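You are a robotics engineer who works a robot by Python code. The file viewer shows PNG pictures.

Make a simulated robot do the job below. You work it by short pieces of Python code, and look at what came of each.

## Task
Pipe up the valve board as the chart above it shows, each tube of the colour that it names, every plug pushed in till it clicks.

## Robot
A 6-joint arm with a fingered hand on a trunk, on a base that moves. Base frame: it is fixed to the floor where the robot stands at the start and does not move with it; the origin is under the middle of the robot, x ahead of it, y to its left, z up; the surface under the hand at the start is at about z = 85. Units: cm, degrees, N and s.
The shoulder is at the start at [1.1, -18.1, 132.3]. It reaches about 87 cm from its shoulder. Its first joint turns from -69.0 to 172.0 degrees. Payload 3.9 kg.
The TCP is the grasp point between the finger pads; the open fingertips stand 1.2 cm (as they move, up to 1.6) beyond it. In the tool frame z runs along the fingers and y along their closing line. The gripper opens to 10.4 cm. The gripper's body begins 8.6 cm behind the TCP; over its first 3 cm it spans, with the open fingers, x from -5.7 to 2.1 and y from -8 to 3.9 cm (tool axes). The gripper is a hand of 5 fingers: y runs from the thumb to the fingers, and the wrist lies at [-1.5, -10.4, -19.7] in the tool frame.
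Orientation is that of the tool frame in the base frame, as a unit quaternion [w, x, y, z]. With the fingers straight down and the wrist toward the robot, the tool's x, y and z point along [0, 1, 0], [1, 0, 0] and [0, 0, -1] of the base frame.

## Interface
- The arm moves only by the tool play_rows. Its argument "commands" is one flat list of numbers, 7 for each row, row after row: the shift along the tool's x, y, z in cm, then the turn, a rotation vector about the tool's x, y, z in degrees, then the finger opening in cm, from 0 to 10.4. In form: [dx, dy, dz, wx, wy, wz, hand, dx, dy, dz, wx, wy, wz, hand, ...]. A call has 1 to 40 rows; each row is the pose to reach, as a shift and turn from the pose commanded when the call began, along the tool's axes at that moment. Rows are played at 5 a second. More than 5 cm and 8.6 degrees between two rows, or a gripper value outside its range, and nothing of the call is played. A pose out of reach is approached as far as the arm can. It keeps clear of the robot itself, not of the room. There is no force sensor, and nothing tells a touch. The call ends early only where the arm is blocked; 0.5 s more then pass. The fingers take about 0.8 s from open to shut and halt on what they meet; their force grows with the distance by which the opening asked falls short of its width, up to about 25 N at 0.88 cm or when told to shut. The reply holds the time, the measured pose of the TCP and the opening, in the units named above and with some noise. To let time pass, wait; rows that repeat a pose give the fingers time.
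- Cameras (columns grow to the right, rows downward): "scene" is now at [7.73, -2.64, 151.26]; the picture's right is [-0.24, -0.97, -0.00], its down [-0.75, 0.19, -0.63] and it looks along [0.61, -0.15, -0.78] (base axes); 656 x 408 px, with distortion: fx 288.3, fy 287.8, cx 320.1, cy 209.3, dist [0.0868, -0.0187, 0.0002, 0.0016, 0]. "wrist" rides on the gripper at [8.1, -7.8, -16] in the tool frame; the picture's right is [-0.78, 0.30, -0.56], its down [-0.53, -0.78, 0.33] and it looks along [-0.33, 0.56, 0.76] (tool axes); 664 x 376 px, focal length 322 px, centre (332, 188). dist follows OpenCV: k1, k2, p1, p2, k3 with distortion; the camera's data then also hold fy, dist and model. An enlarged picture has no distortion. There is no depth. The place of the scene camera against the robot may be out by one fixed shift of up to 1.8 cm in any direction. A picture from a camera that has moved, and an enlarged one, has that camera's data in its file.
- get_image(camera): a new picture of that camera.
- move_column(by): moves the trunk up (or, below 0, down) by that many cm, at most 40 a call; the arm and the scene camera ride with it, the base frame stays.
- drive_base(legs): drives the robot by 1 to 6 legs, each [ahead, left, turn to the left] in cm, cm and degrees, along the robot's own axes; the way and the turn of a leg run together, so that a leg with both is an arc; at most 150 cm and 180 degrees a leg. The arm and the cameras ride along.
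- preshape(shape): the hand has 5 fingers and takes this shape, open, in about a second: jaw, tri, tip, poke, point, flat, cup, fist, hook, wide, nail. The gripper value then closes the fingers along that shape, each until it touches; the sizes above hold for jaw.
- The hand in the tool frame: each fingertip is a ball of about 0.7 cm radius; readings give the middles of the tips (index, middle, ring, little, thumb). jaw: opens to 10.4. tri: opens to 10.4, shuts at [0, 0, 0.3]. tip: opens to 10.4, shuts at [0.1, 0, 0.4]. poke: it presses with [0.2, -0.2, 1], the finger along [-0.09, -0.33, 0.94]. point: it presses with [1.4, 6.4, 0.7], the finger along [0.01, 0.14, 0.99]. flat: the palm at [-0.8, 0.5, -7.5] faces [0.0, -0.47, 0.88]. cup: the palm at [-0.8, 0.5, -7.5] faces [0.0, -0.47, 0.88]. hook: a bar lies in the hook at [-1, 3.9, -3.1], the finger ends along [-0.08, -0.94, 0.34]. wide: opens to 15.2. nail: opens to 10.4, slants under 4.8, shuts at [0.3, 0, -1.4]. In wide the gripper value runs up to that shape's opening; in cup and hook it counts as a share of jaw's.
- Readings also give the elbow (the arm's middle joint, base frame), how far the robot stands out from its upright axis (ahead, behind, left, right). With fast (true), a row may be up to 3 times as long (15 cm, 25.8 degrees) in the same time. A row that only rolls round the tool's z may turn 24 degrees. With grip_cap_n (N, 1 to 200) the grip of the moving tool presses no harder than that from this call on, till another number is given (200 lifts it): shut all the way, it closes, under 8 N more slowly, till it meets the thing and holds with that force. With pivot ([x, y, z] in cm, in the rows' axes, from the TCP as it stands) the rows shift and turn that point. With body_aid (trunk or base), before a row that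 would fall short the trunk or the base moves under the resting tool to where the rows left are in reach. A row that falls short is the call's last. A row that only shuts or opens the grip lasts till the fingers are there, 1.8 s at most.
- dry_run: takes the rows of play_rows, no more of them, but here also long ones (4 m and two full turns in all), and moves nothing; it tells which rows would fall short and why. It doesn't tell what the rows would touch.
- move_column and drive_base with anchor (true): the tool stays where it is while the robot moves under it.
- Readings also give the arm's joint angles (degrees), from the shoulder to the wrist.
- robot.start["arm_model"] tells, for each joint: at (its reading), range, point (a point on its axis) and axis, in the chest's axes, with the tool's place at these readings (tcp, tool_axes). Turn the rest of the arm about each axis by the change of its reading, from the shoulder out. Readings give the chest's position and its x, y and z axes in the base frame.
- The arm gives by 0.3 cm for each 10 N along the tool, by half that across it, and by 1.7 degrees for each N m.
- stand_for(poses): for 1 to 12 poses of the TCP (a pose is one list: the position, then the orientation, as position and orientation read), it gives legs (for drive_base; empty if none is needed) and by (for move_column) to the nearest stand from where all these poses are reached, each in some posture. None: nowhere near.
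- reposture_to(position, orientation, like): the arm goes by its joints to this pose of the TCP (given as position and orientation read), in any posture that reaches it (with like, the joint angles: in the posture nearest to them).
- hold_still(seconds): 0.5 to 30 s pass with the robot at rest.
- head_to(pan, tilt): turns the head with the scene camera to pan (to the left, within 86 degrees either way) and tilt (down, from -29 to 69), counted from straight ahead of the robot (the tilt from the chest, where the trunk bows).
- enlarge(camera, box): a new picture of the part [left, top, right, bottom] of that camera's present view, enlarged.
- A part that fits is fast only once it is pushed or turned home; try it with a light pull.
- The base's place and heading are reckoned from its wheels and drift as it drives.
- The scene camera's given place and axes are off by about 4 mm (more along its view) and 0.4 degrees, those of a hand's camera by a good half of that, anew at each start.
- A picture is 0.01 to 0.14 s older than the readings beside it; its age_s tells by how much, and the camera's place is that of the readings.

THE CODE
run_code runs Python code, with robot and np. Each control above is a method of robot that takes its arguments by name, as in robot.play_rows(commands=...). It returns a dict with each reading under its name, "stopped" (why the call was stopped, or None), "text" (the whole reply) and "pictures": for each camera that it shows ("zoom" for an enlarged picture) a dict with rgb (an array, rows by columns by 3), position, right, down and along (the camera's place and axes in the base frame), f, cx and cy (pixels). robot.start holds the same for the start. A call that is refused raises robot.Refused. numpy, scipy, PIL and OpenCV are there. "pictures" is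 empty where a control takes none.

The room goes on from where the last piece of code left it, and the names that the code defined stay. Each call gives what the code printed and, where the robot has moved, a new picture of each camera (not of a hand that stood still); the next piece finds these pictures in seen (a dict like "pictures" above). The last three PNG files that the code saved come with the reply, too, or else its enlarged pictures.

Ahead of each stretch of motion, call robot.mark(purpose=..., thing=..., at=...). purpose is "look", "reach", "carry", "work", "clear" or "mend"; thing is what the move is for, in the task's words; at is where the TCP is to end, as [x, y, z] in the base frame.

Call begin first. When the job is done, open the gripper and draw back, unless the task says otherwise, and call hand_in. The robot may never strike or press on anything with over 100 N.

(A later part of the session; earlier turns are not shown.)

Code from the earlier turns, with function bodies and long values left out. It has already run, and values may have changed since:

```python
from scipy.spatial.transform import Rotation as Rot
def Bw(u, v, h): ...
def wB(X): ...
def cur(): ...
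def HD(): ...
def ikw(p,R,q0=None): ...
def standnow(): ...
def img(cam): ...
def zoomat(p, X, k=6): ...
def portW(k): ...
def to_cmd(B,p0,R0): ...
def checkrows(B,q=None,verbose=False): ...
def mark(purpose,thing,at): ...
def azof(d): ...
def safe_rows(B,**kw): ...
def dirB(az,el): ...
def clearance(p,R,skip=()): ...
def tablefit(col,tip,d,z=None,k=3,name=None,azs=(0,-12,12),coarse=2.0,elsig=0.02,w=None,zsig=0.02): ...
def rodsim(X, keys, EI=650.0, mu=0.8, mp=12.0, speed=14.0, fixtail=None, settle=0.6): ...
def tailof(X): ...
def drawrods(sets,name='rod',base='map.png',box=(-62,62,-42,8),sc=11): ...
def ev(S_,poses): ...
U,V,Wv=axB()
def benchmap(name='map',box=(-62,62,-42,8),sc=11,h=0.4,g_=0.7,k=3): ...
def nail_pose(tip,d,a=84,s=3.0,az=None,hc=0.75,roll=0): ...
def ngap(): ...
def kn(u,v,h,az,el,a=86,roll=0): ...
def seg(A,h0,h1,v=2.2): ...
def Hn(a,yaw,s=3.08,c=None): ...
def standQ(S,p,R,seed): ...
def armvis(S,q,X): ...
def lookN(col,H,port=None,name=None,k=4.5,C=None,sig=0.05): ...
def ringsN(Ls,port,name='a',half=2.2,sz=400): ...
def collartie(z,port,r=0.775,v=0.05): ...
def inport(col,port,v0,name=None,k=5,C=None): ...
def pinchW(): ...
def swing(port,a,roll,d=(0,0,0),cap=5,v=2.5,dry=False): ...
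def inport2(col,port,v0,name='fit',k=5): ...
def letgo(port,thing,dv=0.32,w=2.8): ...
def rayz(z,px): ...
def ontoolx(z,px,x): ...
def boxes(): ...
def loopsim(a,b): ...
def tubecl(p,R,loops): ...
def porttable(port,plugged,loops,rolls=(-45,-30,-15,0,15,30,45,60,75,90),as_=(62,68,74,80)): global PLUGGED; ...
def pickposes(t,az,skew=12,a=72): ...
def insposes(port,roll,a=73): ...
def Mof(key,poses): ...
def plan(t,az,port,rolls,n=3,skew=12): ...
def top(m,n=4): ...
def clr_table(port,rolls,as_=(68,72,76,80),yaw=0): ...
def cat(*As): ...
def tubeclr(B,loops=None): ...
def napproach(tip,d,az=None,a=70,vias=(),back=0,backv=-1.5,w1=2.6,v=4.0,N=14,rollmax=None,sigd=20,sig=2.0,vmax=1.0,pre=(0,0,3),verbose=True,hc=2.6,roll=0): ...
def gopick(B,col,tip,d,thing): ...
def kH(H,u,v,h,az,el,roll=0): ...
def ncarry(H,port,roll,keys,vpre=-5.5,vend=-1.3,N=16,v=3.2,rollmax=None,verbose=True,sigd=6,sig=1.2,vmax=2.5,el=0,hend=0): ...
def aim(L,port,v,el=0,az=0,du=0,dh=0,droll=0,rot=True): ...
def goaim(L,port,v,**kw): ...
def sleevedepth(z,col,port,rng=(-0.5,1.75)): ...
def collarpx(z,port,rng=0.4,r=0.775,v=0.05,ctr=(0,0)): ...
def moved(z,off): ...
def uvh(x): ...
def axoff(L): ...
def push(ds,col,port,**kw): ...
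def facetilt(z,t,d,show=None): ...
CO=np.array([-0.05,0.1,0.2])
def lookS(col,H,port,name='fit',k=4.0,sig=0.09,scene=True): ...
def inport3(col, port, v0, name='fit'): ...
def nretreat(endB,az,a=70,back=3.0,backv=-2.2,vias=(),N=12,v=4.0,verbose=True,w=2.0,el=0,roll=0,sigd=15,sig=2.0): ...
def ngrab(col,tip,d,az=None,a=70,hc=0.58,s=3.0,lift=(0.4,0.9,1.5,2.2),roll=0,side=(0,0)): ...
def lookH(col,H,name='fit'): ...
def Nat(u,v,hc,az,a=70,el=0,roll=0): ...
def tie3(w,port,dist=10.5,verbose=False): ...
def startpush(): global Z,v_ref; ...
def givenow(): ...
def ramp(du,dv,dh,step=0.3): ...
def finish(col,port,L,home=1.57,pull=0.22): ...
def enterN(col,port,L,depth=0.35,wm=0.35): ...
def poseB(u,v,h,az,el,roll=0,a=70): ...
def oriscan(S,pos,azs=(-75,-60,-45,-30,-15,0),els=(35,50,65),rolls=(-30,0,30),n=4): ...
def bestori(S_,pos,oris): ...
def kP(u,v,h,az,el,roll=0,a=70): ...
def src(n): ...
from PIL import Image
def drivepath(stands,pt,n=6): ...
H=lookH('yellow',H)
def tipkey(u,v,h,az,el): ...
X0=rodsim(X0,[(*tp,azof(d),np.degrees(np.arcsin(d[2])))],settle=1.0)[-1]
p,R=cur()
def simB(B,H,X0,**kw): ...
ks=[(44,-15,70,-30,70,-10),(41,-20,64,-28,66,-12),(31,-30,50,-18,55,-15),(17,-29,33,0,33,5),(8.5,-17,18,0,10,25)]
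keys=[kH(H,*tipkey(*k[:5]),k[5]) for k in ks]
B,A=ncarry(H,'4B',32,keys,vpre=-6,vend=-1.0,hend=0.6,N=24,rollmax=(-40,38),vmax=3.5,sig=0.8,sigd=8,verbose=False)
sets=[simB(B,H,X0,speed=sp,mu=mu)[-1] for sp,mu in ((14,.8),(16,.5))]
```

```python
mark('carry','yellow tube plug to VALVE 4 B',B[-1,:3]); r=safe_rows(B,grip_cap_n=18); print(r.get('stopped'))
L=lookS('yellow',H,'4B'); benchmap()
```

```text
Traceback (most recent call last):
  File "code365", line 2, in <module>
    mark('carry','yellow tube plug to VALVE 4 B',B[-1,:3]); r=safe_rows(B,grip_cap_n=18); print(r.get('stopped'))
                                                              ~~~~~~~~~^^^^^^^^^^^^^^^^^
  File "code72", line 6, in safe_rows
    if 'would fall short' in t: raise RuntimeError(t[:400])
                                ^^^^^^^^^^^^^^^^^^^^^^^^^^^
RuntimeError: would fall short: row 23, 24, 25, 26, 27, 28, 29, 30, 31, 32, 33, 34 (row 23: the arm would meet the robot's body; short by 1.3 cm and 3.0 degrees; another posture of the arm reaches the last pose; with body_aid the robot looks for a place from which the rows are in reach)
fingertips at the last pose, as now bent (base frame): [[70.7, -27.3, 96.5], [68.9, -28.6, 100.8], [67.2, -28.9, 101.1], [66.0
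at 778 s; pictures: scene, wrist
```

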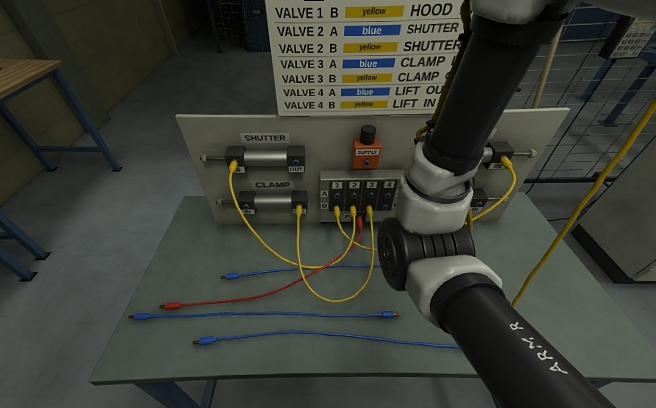

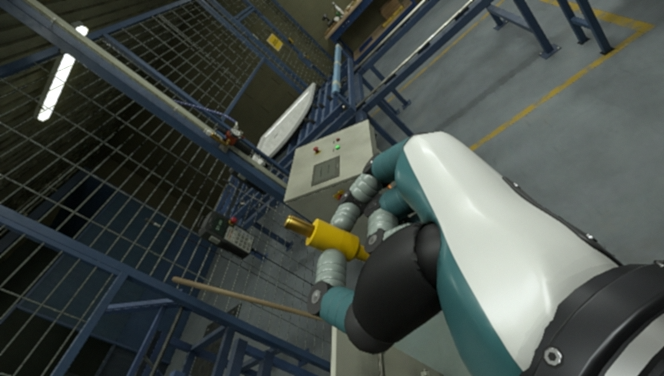

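```python
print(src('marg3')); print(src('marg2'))
checkrows(B[18:],q=ikw(B[17,:3],Rot.from_quat(B[17,3:7]).as_matrix(),np.array([33,15,120,-67,-103,98.]))[0],verbose=True)
```

```text
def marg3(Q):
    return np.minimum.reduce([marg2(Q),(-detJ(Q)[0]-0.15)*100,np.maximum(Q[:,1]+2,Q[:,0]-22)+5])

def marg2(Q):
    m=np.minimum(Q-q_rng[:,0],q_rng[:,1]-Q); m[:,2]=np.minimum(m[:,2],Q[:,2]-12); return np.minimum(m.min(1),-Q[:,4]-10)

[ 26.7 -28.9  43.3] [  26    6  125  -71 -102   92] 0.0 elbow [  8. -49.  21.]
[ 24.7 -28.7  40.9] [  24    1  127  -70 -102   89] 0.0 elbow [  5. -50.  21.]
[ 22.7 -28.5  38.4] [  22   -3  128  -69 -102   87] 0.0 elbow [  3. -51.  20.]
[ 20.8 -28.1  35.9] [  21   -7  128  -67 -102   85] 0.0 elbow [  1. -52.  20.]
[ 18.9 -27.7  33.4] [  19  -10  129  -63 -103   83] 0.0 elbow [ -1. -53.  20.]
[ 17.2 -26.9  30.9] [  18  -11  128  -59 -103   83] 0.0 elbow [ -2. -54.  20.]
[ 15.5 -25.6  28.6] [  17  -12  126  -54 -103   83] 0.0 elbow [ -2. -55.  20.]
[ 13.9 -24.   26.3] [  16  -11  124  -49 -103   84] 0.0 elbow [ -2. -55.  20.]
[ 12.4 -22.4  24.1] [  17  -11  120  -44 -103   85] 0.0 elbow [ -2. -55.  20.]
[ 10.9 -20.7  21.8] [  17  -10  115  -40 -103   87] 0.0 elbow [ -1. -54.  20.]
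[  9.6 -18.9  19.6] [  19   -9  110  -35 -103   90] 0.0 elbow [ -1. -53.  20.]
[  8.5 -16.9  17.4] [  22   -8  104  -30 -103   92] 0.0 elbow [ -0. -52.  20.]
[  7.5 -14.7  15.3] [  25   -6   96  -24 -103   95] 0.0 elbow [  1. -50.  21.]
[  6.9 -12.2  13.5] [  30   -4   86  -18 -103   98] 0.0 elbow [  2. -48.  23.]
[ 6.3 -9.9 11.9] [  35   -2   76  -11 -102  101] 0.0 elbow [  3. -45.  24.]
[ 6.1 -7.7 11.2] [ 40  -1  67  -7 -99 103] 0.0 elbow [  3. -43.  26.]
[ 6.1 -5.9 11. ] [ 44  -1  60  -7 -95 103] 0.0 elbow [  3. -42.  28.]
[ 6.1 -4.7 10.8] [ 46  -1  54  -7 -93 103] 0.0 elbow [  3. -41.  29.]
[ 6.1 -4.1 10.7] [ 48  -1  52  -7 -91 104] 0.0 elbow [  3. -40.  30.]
at 778 s; pictures: none, as the robot has not moved
```

```python
s_=src('traj3').replace("        if endR is not None and not endexact:","        r.append(np.clip(8-(np.maximum(Q[:,1]+2,Q[:,0]-22)+5),0,None)/0.5)\n        if endR is not None and not endexact:")
TRAJ3SRC=s_; exec(s_,globals())
def dry(B):
    p0,R0=cur(); t=robot.dry_run(commands=[float(x) for x in to_cmd(B[:40],p0,R0).ravel()])['text']; return t[:200] if 'would fall short' in t else 'ok'
ks=[(44,-15,70,-30,70,-10),(41,-20,64,-28,66,-12),(32,-29,50,-18,55,-15),(19,-27,33,0,33,5),(9,-16,18,0,10,25)]
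keys=[kH(H,*tipkey(*k[:5]),k[5]) for k in ks]
B,A=ncarry(H,'4B',32,keys,vpre=-6,vend=-1.0,hend=0.6,N=24,rollmax=(-40,38),vmax=3.5,sig=0.8,sigd=8,verbose=True); print(dry(B))
sets=[simB(B,H,X0,speed=sp,mu=mu)[-1] for sp,mu in ((14,.8),(16,.5))]; print([tailof(x) for x in sets]); drawrods(sets)
```

```text
[ 23. -26.  68.] az -14 el 72 roll 0 [ 65.  -3. 120. -67. -95.  82.] det -0.67
[ 30. -22.  69.] az -17 el 70 roll -2 [ 64.  13. 105. -61. -94.  95.] det -0.96
[ 38. -17.  69.] az -18 el 70 roll -3 [ 66.  23.  91. -54. -88. 106.] det -1.16
[ 43. -16.  68.] az -20 el 69 roll -4 [ 66.  29.  83. -50. -85. 112.] det -1.19
[ 41. -19.  63.] az -22 el 65 roll -7 [ 56.  29.  92. -56. -92. 112.] det -1.09
[ 37. -24.  56.] az -20 el 60 roll -12 [ 43.  26. 104. -64. -99. 107.] det -0.89
[ 33. -27.  50.] az -18 el 54 roll -14 [  32.   20.  117.  -68. -103.  101.] det -0.67
[ 27. -27.  43.] az -14 el 45 roll -11 [  24.    9.  125.  -64. -103.   94.] det -0.54
[ 23. -26.  35.] az -8 el 35 roll -5 [  19.    2.  129.  -54. -103.   89.] det -0.5
[ 18. -23.  29.] az 1 el 28 roll 4 [  14.    1.  129.  -37. -103.   88.] det -0.51
[ 13. -20.  23.] az 5 el 24 roll 17 [  14.    1.  122.  -20. -103.   92.] det -0.65
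[  9. -15.  16.] az 4 el 13 roll 28 [  22.    1.  103.  -10. -103.   97.] det -1.06
[ 6. -9. 11.] az 0 el 0 roll 32 [  37.   -1.   72.   -8. -101.  103.] det -1.49
37 {'margin': 11.7, 'maxstep': 12.5, 'arm_clear': 23.7, 'q': array([ 48.,  -1.,  52.,  -7., -91., 104.])} (1.1, 'port3B', 1) tubes 2.1
ok
[array([ 40.3, -18.7,   0.3, -25.6]), array([ 40.2, -18.8,   0.3, -24.2])]
at 782 s; pictures: scene, wrist, rod.png
```

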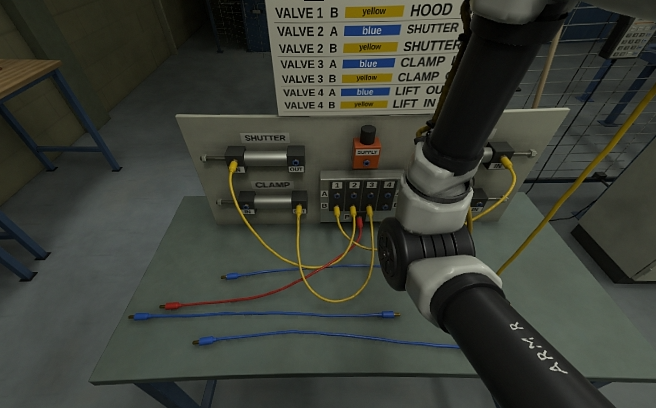

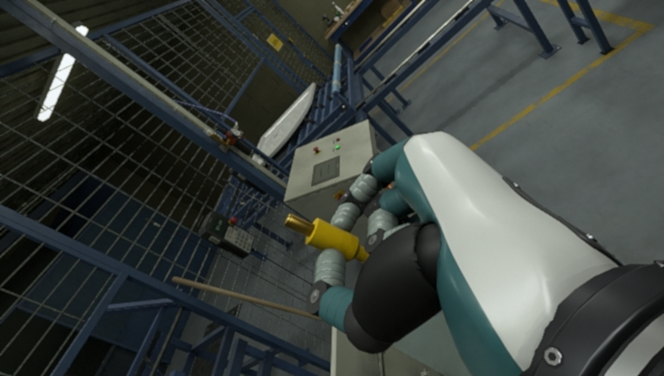

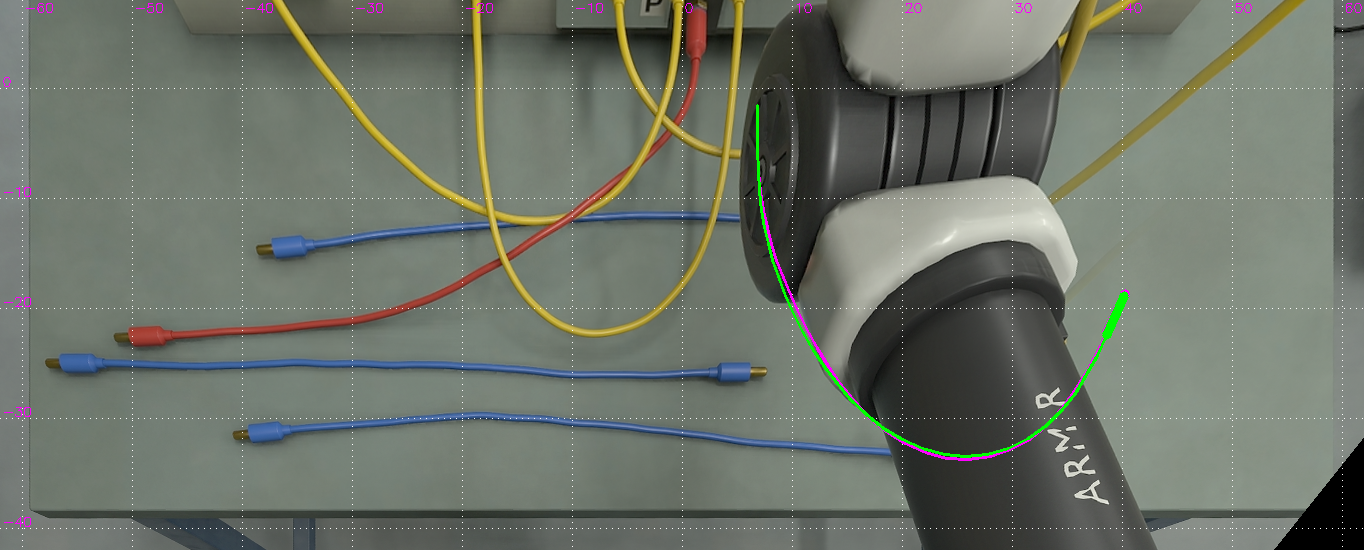

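```python
mark('carry','yellow tube plug to VALVE 4 B',B[-1,:3]); r=safe_rows(B,grip_cap_n=18); print(r.get('stopped'))
L=lookS('yellow',H,'4B'); benchmap()
```

```text
37 rows; err uvh [ 0.05 -0.15 -0.08] ang 0.26 w 0.99 tcp [ 6.17 -4.21 10.67]
None
t 789.8 s 3.15 a 83.8 yaw 2.6 pts [62, 0] REL [ 0.34 -0.75  0.12] az -8.5 el 2.6 gap 2.45 
   mono [ 0.34 -0.75  0.12] face 13.6 73 (sil 15.0 ) axoff [-0.   -0.03  0.06] off [ 0.03  0.2  -0.08] [('3A', 0.86, 0.2), ('4A', 0.88, 0.2)]
at 791 s; pictures: scene, wrist, fit.png, map.png
```

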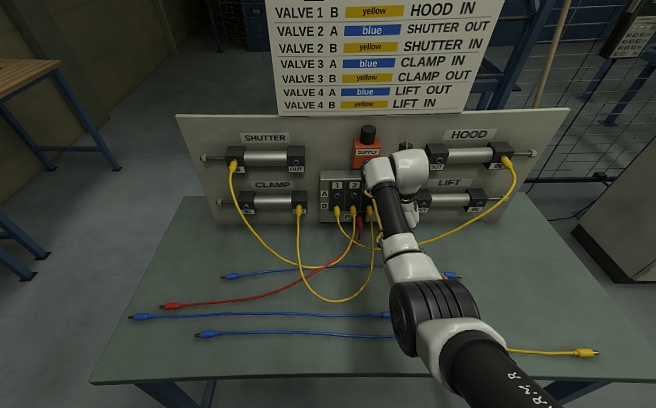

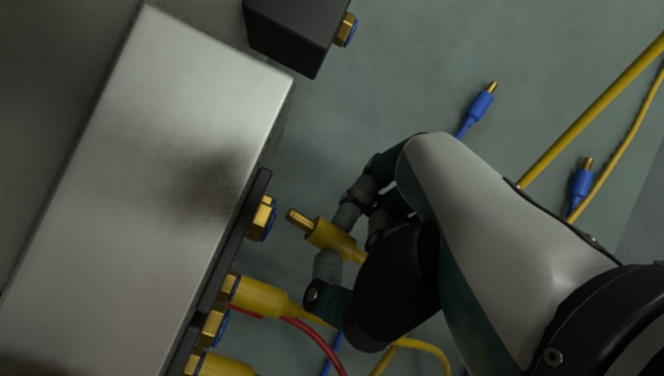

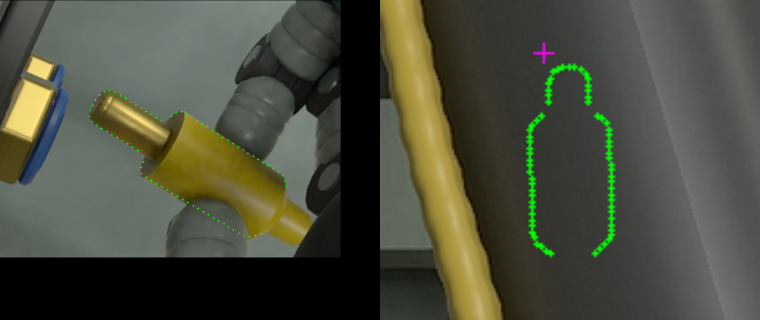

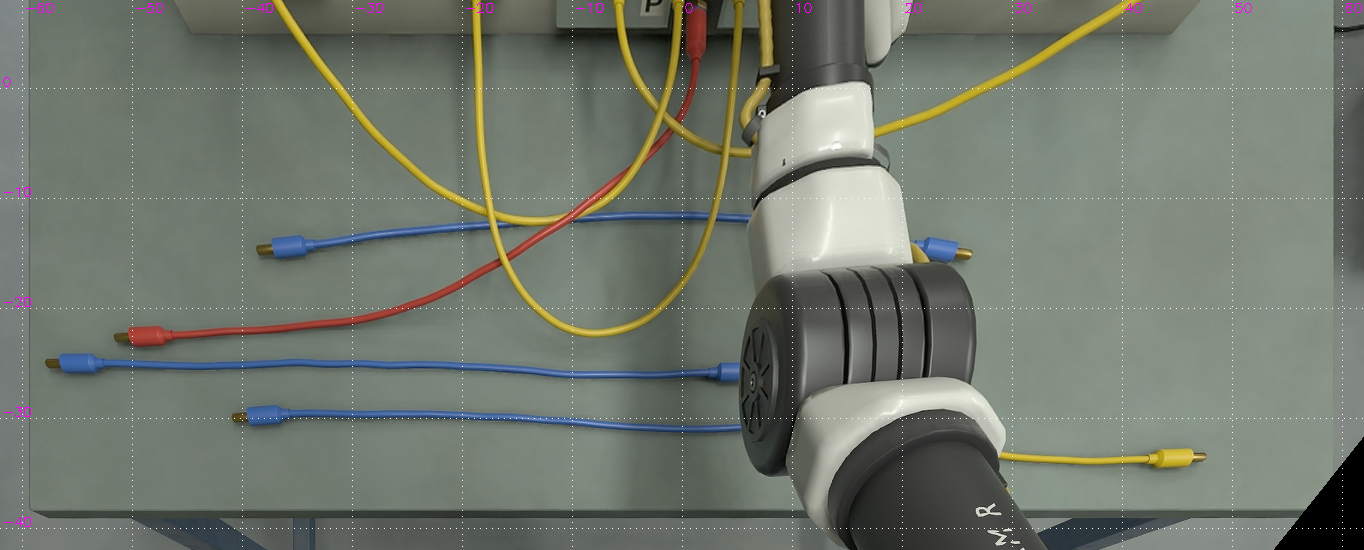

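```python
import linecache,re
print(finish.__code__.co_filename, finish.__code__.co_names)
ks_=[k for k in sorted([k for k in linecache.cache if re.fullmatch(r'code\d+',k)],key=lambda k:-int(k[4:])) if int(k[4:])<369 and re.search(r"def finish|src\('finish'\)\.rep|getsource\(finish\)",''.join(linecache.cache[k][2]))]
print(ks_)
for k in ks_[:3]:
    s_=''.join(linecache.cache[k][2]); m=re.search(r"def finish|getsource\(finish\)",s_); print('##',k); print(s_[max(0,m.start()-50):m.start()+1900])
```

```text
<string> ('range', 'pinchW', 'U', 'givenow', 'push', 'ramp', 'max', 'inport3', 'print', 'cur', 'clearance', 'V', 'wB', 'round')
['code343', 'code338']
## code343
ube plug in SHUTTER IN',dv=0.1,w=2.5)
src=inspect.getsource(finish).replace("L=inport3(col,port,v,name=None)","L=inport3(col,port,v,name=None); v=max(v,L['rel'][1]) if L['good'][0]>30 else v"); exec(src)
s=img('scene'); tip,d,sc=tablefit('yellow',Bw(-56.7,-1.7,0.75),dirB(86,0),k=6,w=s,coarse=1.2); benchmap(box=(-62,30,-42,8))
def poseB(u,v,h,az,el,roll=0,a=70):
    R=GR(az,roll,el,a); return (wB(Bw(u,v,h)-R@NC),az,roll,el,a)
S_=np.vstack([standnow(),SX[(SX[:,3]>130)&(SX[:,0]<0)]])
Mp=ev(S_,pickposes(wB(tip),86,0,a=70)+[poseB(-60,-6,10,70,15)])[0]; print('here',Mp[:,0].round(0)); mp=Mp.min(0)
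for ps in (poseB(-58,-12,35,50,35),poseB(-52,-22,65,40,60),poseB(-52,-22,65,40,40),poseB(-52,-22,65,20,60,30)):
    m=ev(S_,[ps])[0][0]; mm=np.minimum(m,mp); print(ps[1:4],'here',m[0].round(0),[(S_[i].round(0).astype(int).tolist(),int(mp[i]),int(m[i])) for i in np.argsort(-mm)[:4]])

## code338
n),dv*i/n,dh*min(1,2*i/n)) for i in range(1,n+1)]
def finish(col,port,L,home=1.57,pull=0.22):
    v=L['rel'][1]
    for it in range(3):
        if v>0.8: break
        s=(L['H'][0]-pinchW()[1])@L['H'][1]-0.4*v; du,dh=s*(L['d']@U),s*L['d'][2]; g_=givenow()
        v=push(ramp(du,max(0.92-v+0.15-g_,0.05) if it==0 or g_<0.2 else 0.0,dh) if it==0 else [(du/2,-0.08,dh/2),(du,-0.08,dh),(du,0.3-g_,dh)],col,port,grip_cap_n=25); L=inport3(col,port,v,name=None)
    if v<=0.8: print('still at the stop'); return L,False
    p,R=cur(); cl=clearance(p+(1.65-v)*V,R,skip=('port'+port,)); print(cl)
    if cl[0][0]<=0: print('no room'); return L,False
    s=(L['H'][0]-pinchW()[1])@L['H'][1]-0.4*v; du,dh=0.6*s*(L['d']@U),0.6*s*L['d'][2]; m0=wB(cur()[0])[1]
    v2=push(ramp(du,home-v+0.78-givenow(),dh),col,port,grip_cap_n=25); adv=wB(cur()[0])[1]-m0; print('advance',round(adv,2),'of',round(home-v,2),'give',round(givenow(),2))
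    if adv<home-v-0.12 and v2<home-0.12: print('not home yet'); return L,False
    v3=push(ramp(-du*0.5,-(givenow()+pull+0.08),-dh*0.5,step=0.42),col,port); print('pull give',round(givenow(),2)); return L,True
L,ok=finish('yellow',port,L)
at 791 s; pictures: none, as the robot has not moved
```

```python
port='4B'; mark('work','yellow tube plug into VALVE 4 B',cur()[0]+2.3*V)
goaim(L,port,-0.35,az=-3,el=5); L=lookS('yellow',L['H'],port,scene=False)
```

```text
{'margin': 22.4, 'maxstep': 2.3, 'arm_clear': 29.3, 'q': array([ 47.,  -0.,  53.,  -7., -88.,  99.])} (0.7, 'port3B', 1)
3 rows; err uvh [0.18 0.09 0.01] ang 0.36 w 0.99 tcp [ 6.14 -3.73 10.4 ]
t 793.1 s 3.24 a 83.9 yaw 0.1 pts [61] REL [ 0.02 -0.33  0.18] az -0.6 el 6.3 gap 2.42 
   mono [ 0.02 -0.33  0.18] face 14.9 72 (sil 16.5 ) axoff [ 0.    0.1  -0.02] off [ 0.02  0.22 -0.04] [('3A', 0.83, 0.1), ('4A', 0.85, 0.1)]
at 793 s; pictures: scene, wrist, fit.png
```

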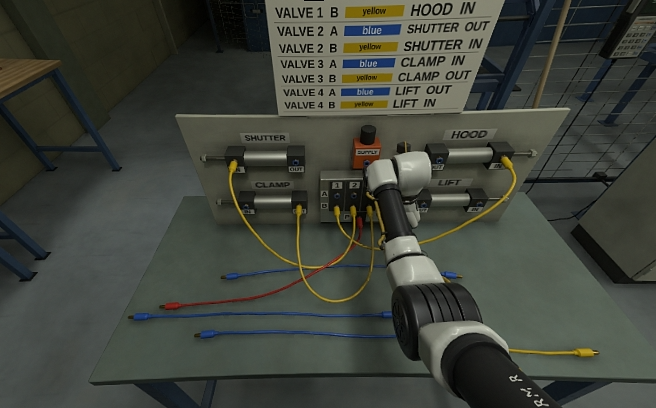

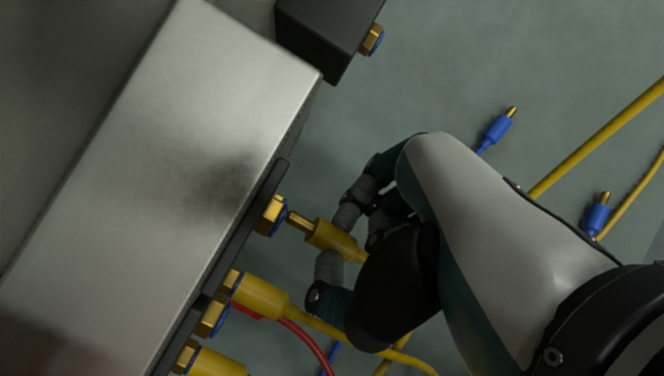

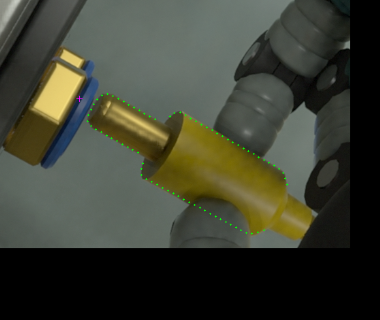

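```python
L,ok=enterN('yellow',port,L); print(ok)
```

```text
t 794.2 depth (0.03, 0.5) off [ 0.01 -0.   -0.01] 2 cmd 0.68 moved 0.83 pinch [-0.17 -2.94 -0.36] [ 2.42 -0.15 -1.38 -1.5   0.25  0.32]
False
at 794 s; pictures: scene, wrist, a.png
```

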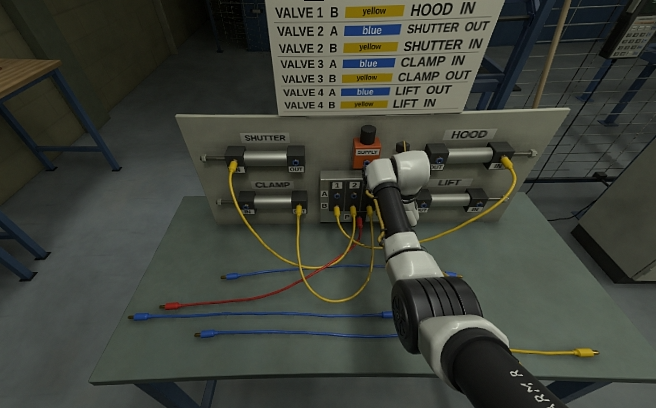

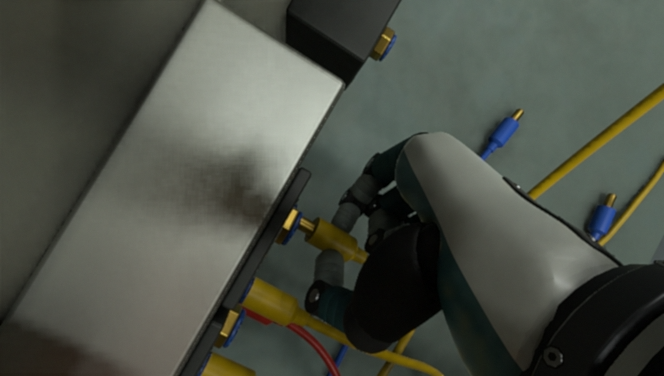

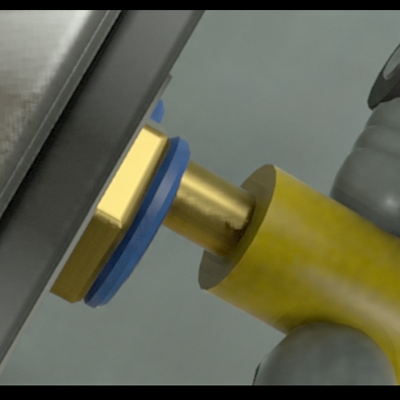

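```python
L2=lookS('yellow',L['H'],port,scene=False,name='a'); L3=inport3('yellow',port,0.3); print(givenow())
```

```text
t 794.2 s 3.12 a 84.0 yaw -0.2 pts [41] REL [-0.07  0.17 -0.17] az -0.3 el 6.6 gap 2.42 
   mono [-0.07  0.17 -0.17] face 15.7 73 (sil 24.5 ) axoff [-0.01  0.16  0.1 ] off [ 0.01 -0.   -0.01] [('3A', 0.87, 0.2), ('4A', 0.91, 0.2)]
   depth 0.12 az -0.3 el 6.2 a 83.7 pts 42 face 15.3 73 pinch [-0.19 -2.94 -0.58]
-0.15514465148971512
at 794 s; pictures: a.png, fit.png
```

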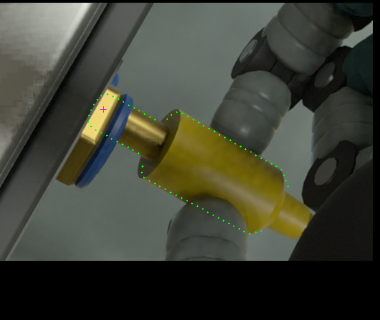

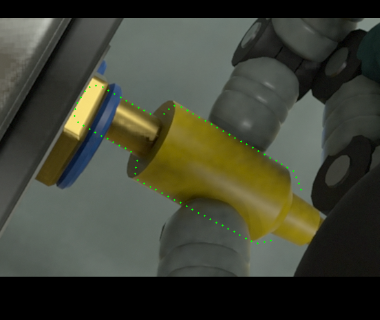

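```python
v=push([(0,0.18,0.02),(0,0.36,0.04)],'yellow',port); L=inport3('yellow',port,0.5); print(givenow())
```

```text
t 795.0 depth (0.12, 0.37) off [-0.01  0.16 -0.01] 2 cmd 1.04 moved 0.86 pinch [-0.13 -2.76 -0.33] [ 2.46 -0.17 -1.38 -1.58  0.25  0.3 ]
   depth 0.4 az 0.2 el 6.6 a 83.8 pts 43 face 15.4 73 pinch [-0.15 -2.77 -0.58]
0.17249344283282442
at 795 s; pictures: scene, wrist, a.png, fit.png
```

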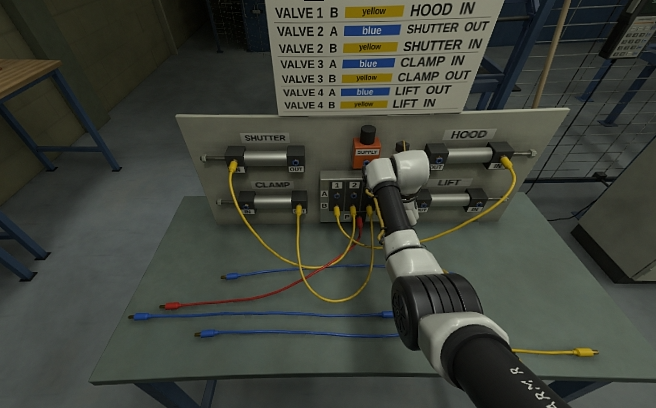

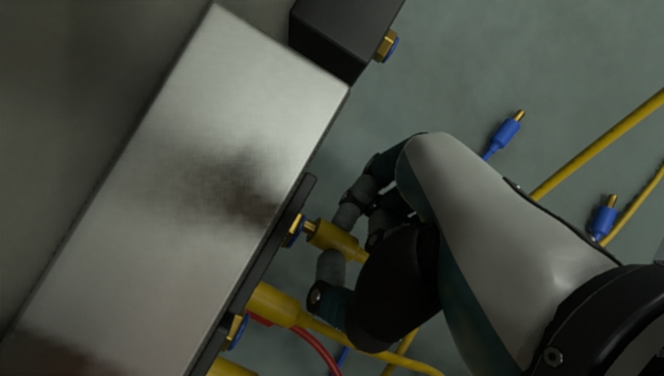

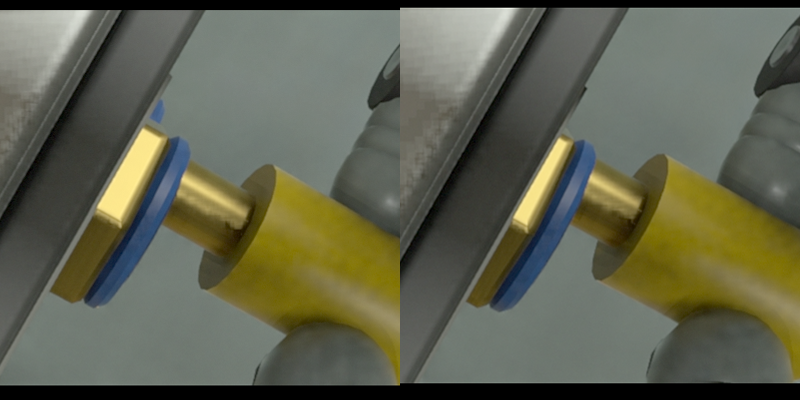

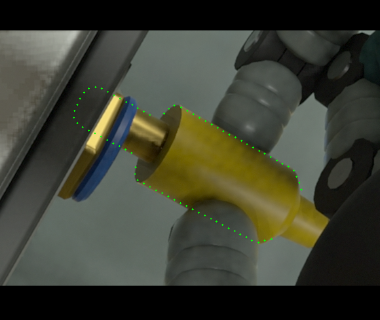

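```python
p,R=cur(); print('hand pitch',np.degrees(np.arctan2(-R[2,2],R[:,2]@V)),'roll',np.degrees(np.arcsin(-R[2,1])))
for dv in (0,0.3,1.2): print(dv,clearance(p+dv*V,R,skip=('port'+port,))[:2])
print('CO',CO,R@CO); swing(port,71,33,d=(0.08,0.1,0.33),dry=True)
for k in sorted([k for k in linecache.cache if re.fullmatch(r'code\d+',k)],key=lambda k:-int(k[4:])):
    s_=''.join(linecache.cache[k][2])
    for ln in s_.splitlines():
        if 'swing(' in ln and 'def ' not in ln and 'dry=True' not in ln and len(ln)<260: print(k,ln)
```

```text
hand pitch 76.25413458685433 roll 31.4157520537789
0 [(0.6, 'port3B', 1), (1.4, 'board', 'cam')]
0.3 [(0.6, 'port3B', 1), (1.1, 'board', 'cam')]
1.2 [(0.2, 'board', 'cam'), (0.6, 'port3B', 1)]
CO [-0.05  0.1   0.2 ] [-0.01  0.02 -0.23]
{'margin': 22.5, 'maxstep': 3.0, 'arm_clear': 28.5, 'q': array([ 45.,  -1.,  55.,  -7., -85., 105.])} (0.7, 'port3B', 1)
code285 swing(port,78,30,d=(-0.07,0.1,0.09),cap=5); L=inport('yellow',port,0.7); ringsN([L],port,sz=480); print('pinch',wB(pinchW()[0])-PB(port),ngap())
at 795 s; pictures: none, as the robot has not moved
```

```python
swing(port,73,33,d=(0.08,0.28,0.33),cap=6); L=inport3('yellow',port,0.65); print(ngap())
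```

```text
{'margin': 22.7, 'maxstep': 2.3, 'arm_clear': 29.3, 'q': array([ 47.,  -0.,  52.,  -6., -86., 104.])} (0.7, 'port3B', 1)
3 rows; err uvh [ 0.17 -0.07 -0.08] ang 0.26 w 0.96 tcp [ 6.34 -2.54 10.49]
   depth 0.63 az 1.9 el 1.5 a 73.3 pts 49 face 7.2 73 pinch [-0.04 -2.42 -0.32]
[ 2.62 -0.11 -1.31 -1.51  0.32  0.25]
at 796 s; pictures: scene, wrist, fit.png
```

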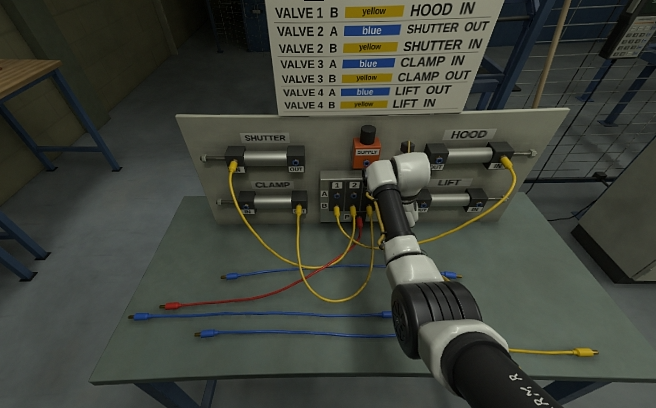

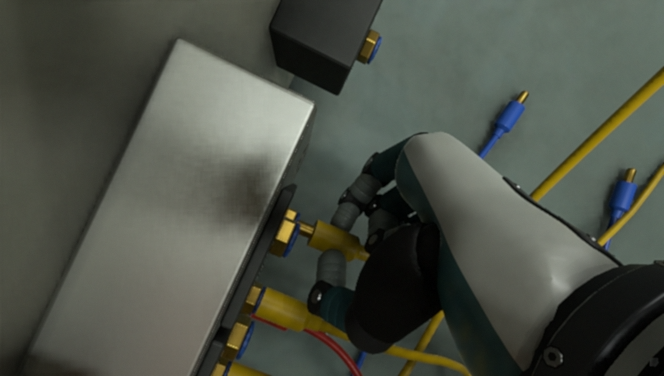

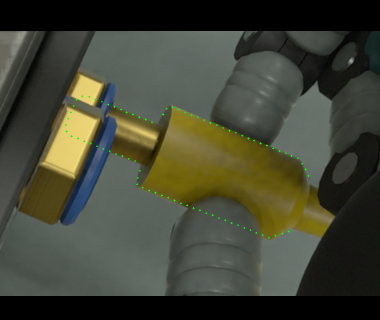

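```python
startpush(); L,ok=finish('yellow',port,L); print(ok)
```

```text
t 797.0 depth (0.86, 0.9) off [0.03 0.2  0.02] 2 cmd 0.44 moved 0.26 pinch [-0.02 -2.11 -0.01] [ 2.4  -0.12 -1.47 -1.6   0.36  0.21]
   depth 0.99 az 1.0 el -0.1 a 72.2 pts 41 face 5.3 73 pinch [-0.05 -2.1  -0.24]
[(0.9, 'port3B', 1), (1.3, 'port3A', 1)]
t 798.1 depth (1.18, 0.49) off [ 0.11  0.14 -0.06] 2 cmd 1.63 moved 1.12 pinch [-0.04 -1.32  0.01] [ 2.4  -0.12 -1.47 -1.6   0.36  0.21]
advance 0.86 of 0.58 give 0.51
t 799.0 depth (1.42, 0.5) off [0.11 0.12 0.01] 2 cmd 0.82 moved 1.0 pinch [-0.03 -1.47  0.08] [ 2.43 -0.14 -1.47 -1.65  0.36  0.22]
pull give -0.18
True
at 799 s; pictures: scene, wrist, a.png
```

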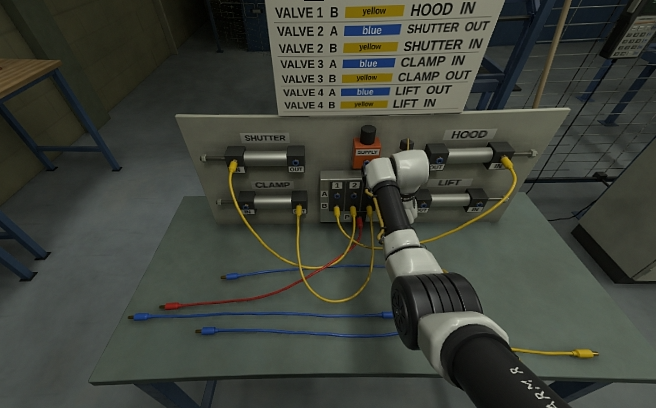

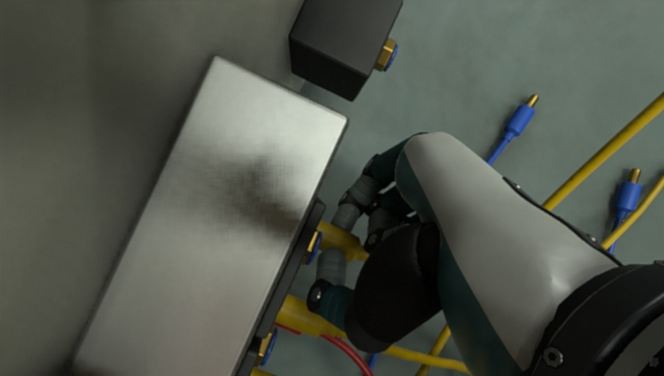

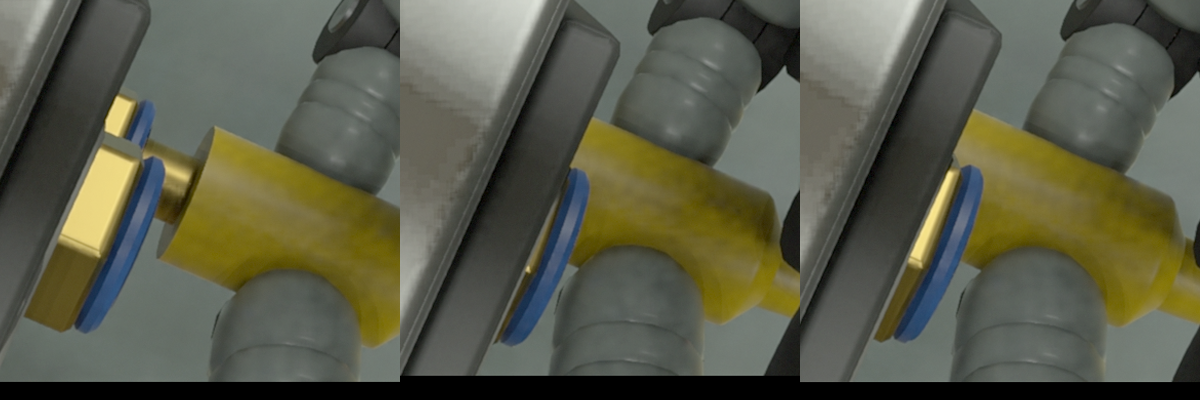

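```python
s=img('scene'); tip,d,sc=tablefit('yellow',Bw(47.5,-33.5,0.75),dirB(-88,0),k=6,w=s,name='fit')
t=wB(tip); az=azof(d)
for sk in (0,10,20): plan(tuple(t.round(1)),round(az),'LIFT_IN',(44,60,76),skew=sk)
clr_table('LIFT_IN',(30,36,40,44,48,52,60,68,72,76,82),as_=(64,68,72))
```

```text
plug [ 46.89 -33.79   0.74] az -89.4 el -0.4 score 0.99
pick (np.float64(46.9), np.float64(-33.8), np.float64(0.7)) -89 best [-18.  -60.5 -12.  134.8] 10.0 n>10 0
   LIFT_IN 44 alone [ 12.  -72.   36.  134.8] 33.0 both [([0, -60, -24, 135], -51), ([-12, -60, -12, 135], -52), ([6, -60, -24, 135], -52)]
   LIFT_IN 60 alone [  6.  -66.   24.  134.8] 36.0 both [([6, -60, -24, 135], -52), ([12, -60, -24, 135], -52), ([0, -60, -24, 135], -52)]
   LIFT_IN 76 alone [ 12.  -66.   24.  134.8] 40.0 both [([12, -60, -24, 135], -52), ([6, -60, -24, 135], -52), ([6, -60, -36, 127], -54)]
pick (np.float64(46.9), np.float64(-33.8), np.float64(0.7)) -89 best [-24.  -60.5   0.  134.8] 15.0 n>10 8
   LIFT_IN 44 alone [ 12.  -72.   36.  134.8] 33.0 both [([6, -60, -24, 135], 0), ([12, -60, -24, 135], -51), ([0, -60, -24, 135], -51)]
   LIFT_IN 60 alone [  6.  -66.   24.  134.8] 36.0 both [([12, -60, -24, 135], -3), ([6, -60, -24, 135], -51), ([-6, -60, -12, 135], -52)]
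   LIFT_IN 76 alone [ 12.  -66.   24.  134.8] 40.0 both [([12, -60, -24, 135], -51), ([6, -60, -24, 135], -52), ([18, -60, -12, 135], -53)]
pick (np.float64(46.9), np.float64(-33.8), np.float64(0.7)) -89 best [-30. -66.  12. 127.] 21.0 n>10 35
   LIFT_IN 44 alone [ 12.  -72.   36.  134.8] 33.0 both [([-6, -60, -12, 135], 1), ([-12, -60, 0, 135], 0), ([6, -60, -24, 135], -3)]
   LIFT_IN 60 alone [  6.  -66.   24.  134.8] 36.0 both [([18, -66, -12, 135], -50), ([12, -60, -12, 135], -50), ([18, -60, -12, 135], -50)]
   LIFT_IN 76 alone [ 12.  -66.   24.  134.8] 40.0 both [([12, -60, -12, 135], -50), ([18, -60, -12, 135], -50), ([6, -60, -12, 135], -51)]
LIFT_IN 64 [(30, 0.1, 'HOOD', 'cam'), (36, 0.2, 'HOOD', 'cam'), (40, 0.4, 'HOOD', 'cam'), (44, 0.8, 'HOODrod', 'cam'), (48, 0.5, 'HOODrod', 'cam'), (52, 0.5, 'HOODrod', 'cam'), (60, 0.5, 'HOODrod', 'cam'), (68, 1.1, 'HOODrod', 'cam'), (72, 1.6, 'HOODrod', 'cam'), (76, 1.6, 'LIFT', 0), (82, 1.6, 'LIFT', 0)]
LIFT_IN 68 [(30, -0.2, 'portHOOD_IN', 9), (36, 0.0, 'HOOD', 'cam'), (40, 0.0, 'HOOD', 'cam'), (44, 0.4, 'HOODrod', 'cam'), (48, 0.0, 'HOODrod', 'cam'), (52, 0.0, 'HOODrod', 'cam'), (60, 0.0, 'HOODrod', 'cam'), (68, 0.3, 'HOODrod', 'cam'), (72, 0.6, 'HOODrod', 'cam'), (76, 1.2, 'HOODrod', 'cam'), (82, 1.6, 'LIFT', 5)]
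LIFT_IN 72 [(30, -1.0, 'portHOOD_IN', 9), (36, -0.8, 'portHOOD_IN', 9), (40, -0.3, 'portHOOD_IN', 9), (44, 0.2, 'HOODrod', 'cam'), (48, 0.0, 'HOODrod', 'cam'), (52, 0.0, 'HOODrod', 'cam'), (60, 0.0, 'HOODrod', 'cam'), (68, 0.0, 'HOODrod', 'cam'), (72, 0.1, 'HOODrod', 'cam'), (76, 1.0, 'HOODrod', 'cam'), (82, 1.6, 'LIFT', 5)]
at 799 s; pictures: fit.png
```

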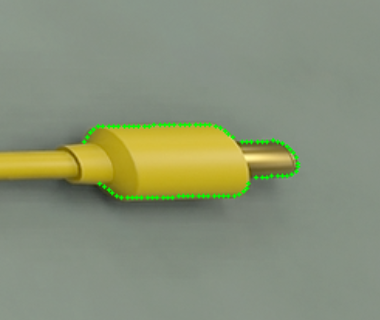

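```python
clr_table('LIFT_IN',(-70,-60,-50,-40,-30,-20,-10,0,10,20),as_=(66,70))
Ss=np.array([standnow()]+[(u,v,h,z) for u in (-36,-30,-24,-18,-12,-6) for v in (-70,-66,-63,-60.5) for h in (-12,-6,0,6,12,18,24) for z in (134.8,)])
for sk in (12,16,20):
    M,Q=ev(Ss,pickposes(t,az,sk,a=70)); m=M.min(0); print(sk,'here',m[0].round(0),[(Ss[i][:3].tolist(),int(m[i])) for i in np.argsort(-m)[:8]])
```

```text
LIFT_IN 66 [(-70, 0.0, 'manifold', 'cam'), (-60, 0.0, 'manifold', 'cam'), (-50, 0.0, 'manifold', 'cam'), (-40, 0.5, 'manifold', 'cam'), (-30, 0.0, 'HOOD', 'cam'), (-20, 0.0, 'HOOD', 'cam'), (-10, 0.0, 'HOOD', 'cam'), (0, 0.0, 'HOOD', 'cam'), (10, 0.0, 'HOOD', 'cam'), (20, 0.0, 'HOOD', 'cam')]
LIFT_IN 70 [(-70, 0.0, 'manifold', 'cam'), (-60, 0.0, 'manifold', 'cam'), (-50, 0.0, 'manifold', 'cam'), (-40, 0.6, 'manifold', 'cam'), (-30, 0.0, 'HOOD', 'cam'), (-20, 0.0, 'HOOD', 'cam'), (-10, 0.0, 'HOOD', 'cam'), (0, 0.0, 'HOOD', 'cam'), (10, 0.0, 'HOOD', 'cam'), (20, -0.4, 'portHOOD_IN', 9)]
12 here 3.0 [([-24.0, -63.0, 6.0], 16), ([-24.0, -60.5, 0.0], 15), ([-18.0, -66.0, -6.0], 14), ([-24.0, -60.5, -6.0], 14), ([-18.0, -63.0, -12.0], 14), ([-24.0, -66.0, 12.0], 13), ([-18.0, -70.0, 6.0], 13), ([-24.0, -60.5, 6.0], 11)]
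16 here 4.0 [([-24.0, -60.5, -6.0], 19), ([-24.0, -63.0, 0.0], 19), ([-24.0, -63.0, 6.0], 17), ([-24.0, -60.5, 0.0], 16), ([-18.0, -63.0, -12.0], 15), ([-18.0, -66.0, -6.0], 15), ([-24.0, -66.0, 12.0], 14), ([-18.0, -70.0, 6.0], 13)]
20 here 5.0 [([-24.0, -66.0, 6.0], 20), ([-24.0, -60.5, -6.0], 20), ([-24.0, -63.0, 0.0], 19), ([-24.0, -63.0, 6.0], 18), ([-24.0, -60.5, 0.0], 17), ([-18.0, -70.0, 0.0], 17), ([-30.0, -60.5, 12.0], 16), ([-18.0, -63.0, -12.0], 16)]
at 799 s; pictures: none, as the robot has not moved
```

```python
S0=np.array([standnow()])
for sk in (12,20):
  for a_ in (64,70):
    for ro in (-10,0,10):
        azg=az+sk; ps=[(wB(nail_pose(tip,d,a=a_,az=azg,hc=hc,roll=ro)[0]),azg,ro,0,a_) for hc in (0.6,5)]
        M,Q=ev(S0,ps); print(sk,a_,ro,M.ravel().round(0),Q[0,0].round(0))
Ss=np.array([(u,v,h,134.8) for u in (-18,-12,-6,0,6,12) for v in (-69,-66,-63,-60.5) for h in (0,6,12,18,24,30)])
M,Q=ev(Ss,insposes('LIFT_IN',79,a=70)); m=M.min(0)
for u in (-18,-12,-6,0,6,12):
    k=np.where(Ss[:,0]==u)[0]; i=k[np.argsort(-m[k])[:3]]; print([(Ss[j][:3].tolist(),int(m[j])) for j in i],Q[:,i[0]].round(0).tolist())
```

```text
12 64 -10 [10.  5.] [  28.   24.   34.  -19. -100.  162.]
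12 64 0 [7. 5.] [  19.   27.   53.   -9. -102.  165.]
12 64 10 [2. 1.] [  10.   31.   66.    1. -100.  170.]
12 70 -10 [14.  3.] [  31.   26.   31.  -15. -100.  158.]
12 70 0 [11.  3.] [  20.   29.   51.   -4. -103.  161.]
12 70 10 [6. 4.] [  11.   33.   66.    8. -101.  166.]
20 64 -10 [15.  7.] [  21.   24.   46.  -20. -100.  157.]
20 64 0 [12.  7.] [  13.   28.   60.  -10. -100.  160.]
20 64 10 [7. 6.] [  6.  32.  71.   1. -97. 165.]
20 70 -10 [14.  5.] [  24.   26.   43.  -16. -101.  152.]
20 70 0 [14.  5.] [  15.   29.   58.   -5. -101.  156.]
20 70 10 [11.  9.] [  7.  34.  70.   7. -99. 161.]
[([-18.0, -60.5, 30.0], -60), ([-18.0, -60.5, 24.0], -61), ([-18.0, -60.5, 12.0], -61)] [[18.0, 67.0, 10.0, 107.0, -93.0, 63.0], [37.0, 64.0, 2.0, 88.0, -97.0, 63.0]]
[([-12.0, -60.5, 30.0], -50), ([-12.0, -60.5, 24.0], -52), ([-12.0, -60.5, 18.0], -54)] [[-26.0, 78.0, 45.0, 148.0, -69.0, 68.0], [21.0, 66.0, 21.0, 104.0, -85.0, 70.0]]
[([-6.0, -60.5, 18.0], 33), ([-6.0, -60.5, 12.0], 27), ([-6.0, -63.0, 24.0], 21)] [[-1.0, 65.0, 68.0, 110.0, -68.0, 94.0], [24.0, 54.0, 49.0, 91.0, -82.0, 90.0]]
[([0.0, -60.5, 18.0], 38), ([0.0, -66.0, 24.0], 36), ([0.0, -63.0, 18.0], 35)] [[-6.0, 65.0, 82.0, 107.0, -60.0, 104.0], [14.0, 54.0, 67.0, 92.0, -74.0, 102.0]]
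[([6.0, -66.0, 24.0], 41), ([6.0, -63.0, 18.0], 39), ([6.0, -60.5, 18.0], 39)] [[-3.0, 62.0, 81.0, 101.0, -59.0, 111.0], [17.0, 52.0, 64.0, 88.0, -72.0, 106.0]]
[([12.0, -66.0, 24.0], 44), ([12.0, -60.5, 18.0], 43), ([12.0, -69.0, 24.0], 40)] [[-1.0, 56.0, 89.0, 89.0, -59.0, 122.0], [16.0, 47.0, 74.0, 81.0, -70.0, 116.0]]
at 799 s; pictures: none, as the robot has not moved
```

```python
letgo('4B','yellow tube plug in VALVE 4 B',dv=0.15,w=2.2)
B=napproach(tip,d,az=az+20,a=70,vias=[kn(16,-16,16,-12,5,a=70,roll=15),kn(34,-25,12,-40,0,a=70)],back=3,backv=-2,w1=2.6,hc=2.8,pre=(-0.5,0.3,2)); print(dry(B)); print(tubeclr(B))
```

```text
[ 8. -4. 13.] az 2 el -2 roll 33 [ 43.   1.  64.  -5. -93. 103.] det -1.48
[ 11. -10.  13.] az -5 el 1 roll 28 [ 31.   2.  84. -11. -99. 107.] det -1.4
[ 15. -16.  14.] az -13 el 4 roll 24 [  20.    4.   99.  -15. -103.  112.] det -1.13
[ 20. -21.  13.] az -21 el 7 roll 19 [  11.    9.  106.  -18. -103.  119.] det -0.95
[ 26. -24.  12.] az -28 el 9 roll 13 [   6.   16.  106.  -19. -103.  127.] det -0.9
[ 33. -27.   9.] az -36 el 9 roll 8 [   3.   23.  100.  -17. -103.  136.] det -0.96
[ 39. -29.   6.] az -48 el 6 roll 5 [   5.   28.   87.  -11. -103.  145.] det -1.09
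[ 44. -33.   3.] az -69 el 0 roll 0 [  13.   32.   70.   -3. -110.  155.] det -1.08
19 {'margin': 5.3, 'maxstep': 11.2, 'arm_clear': 19.4, 'q': array([  13.,   31.,   65.,   -3., -106.,  155.])} (6.2, 'port4B', 0) tubes 5.5
ok
[2.5, 4.1, 5.9, 5.5, 6.3, 8.2, 10.2, 11.6, 12.6, 13.3, 14.5, 14.7, 14.0, 13.8, 12.7, 12.2, 12.0, 12.1, 12.2]
at 800 s; pictures: scene, wrist
```

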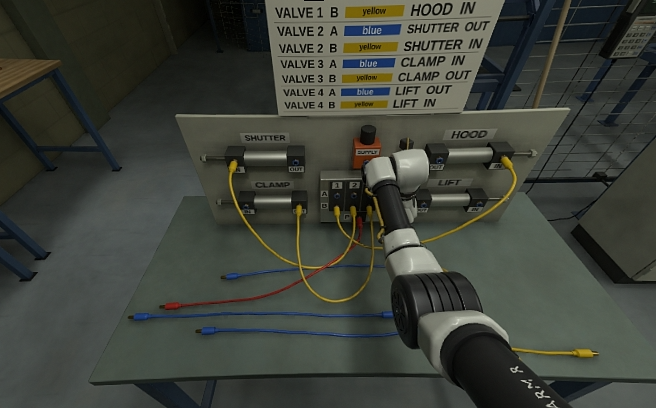

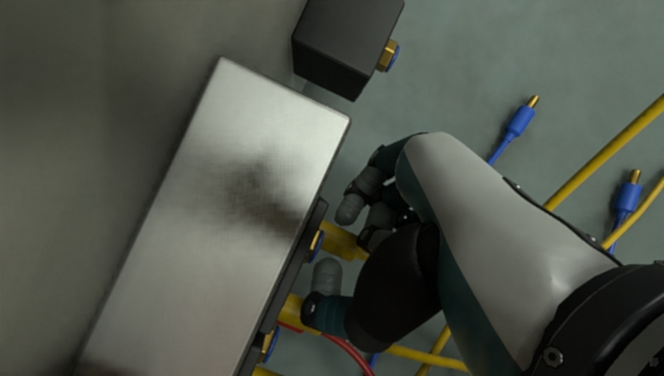

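```python
tip,d,sc=gopick(B,'yellow',tip,d,'yellow tube, free plug for LIFT IN')
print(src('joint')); s=img('scene'); z=zoomat(s,portW('4B')-1.5*V,6); Image.fromarray(z['rgb']).save('a.png')
```

```text
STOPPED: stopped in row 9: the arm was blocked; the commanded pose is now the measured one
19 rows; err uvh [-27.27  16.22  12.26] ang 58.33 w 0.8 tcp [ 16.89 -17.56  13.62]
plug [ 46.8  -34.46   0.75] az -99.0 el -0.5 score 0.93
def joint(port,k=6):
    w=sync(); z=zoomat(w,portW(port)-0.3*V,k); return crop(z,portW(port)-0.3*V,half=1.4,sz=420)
at 805 s; pictures: scene, wrist, fit.png, a.png
```

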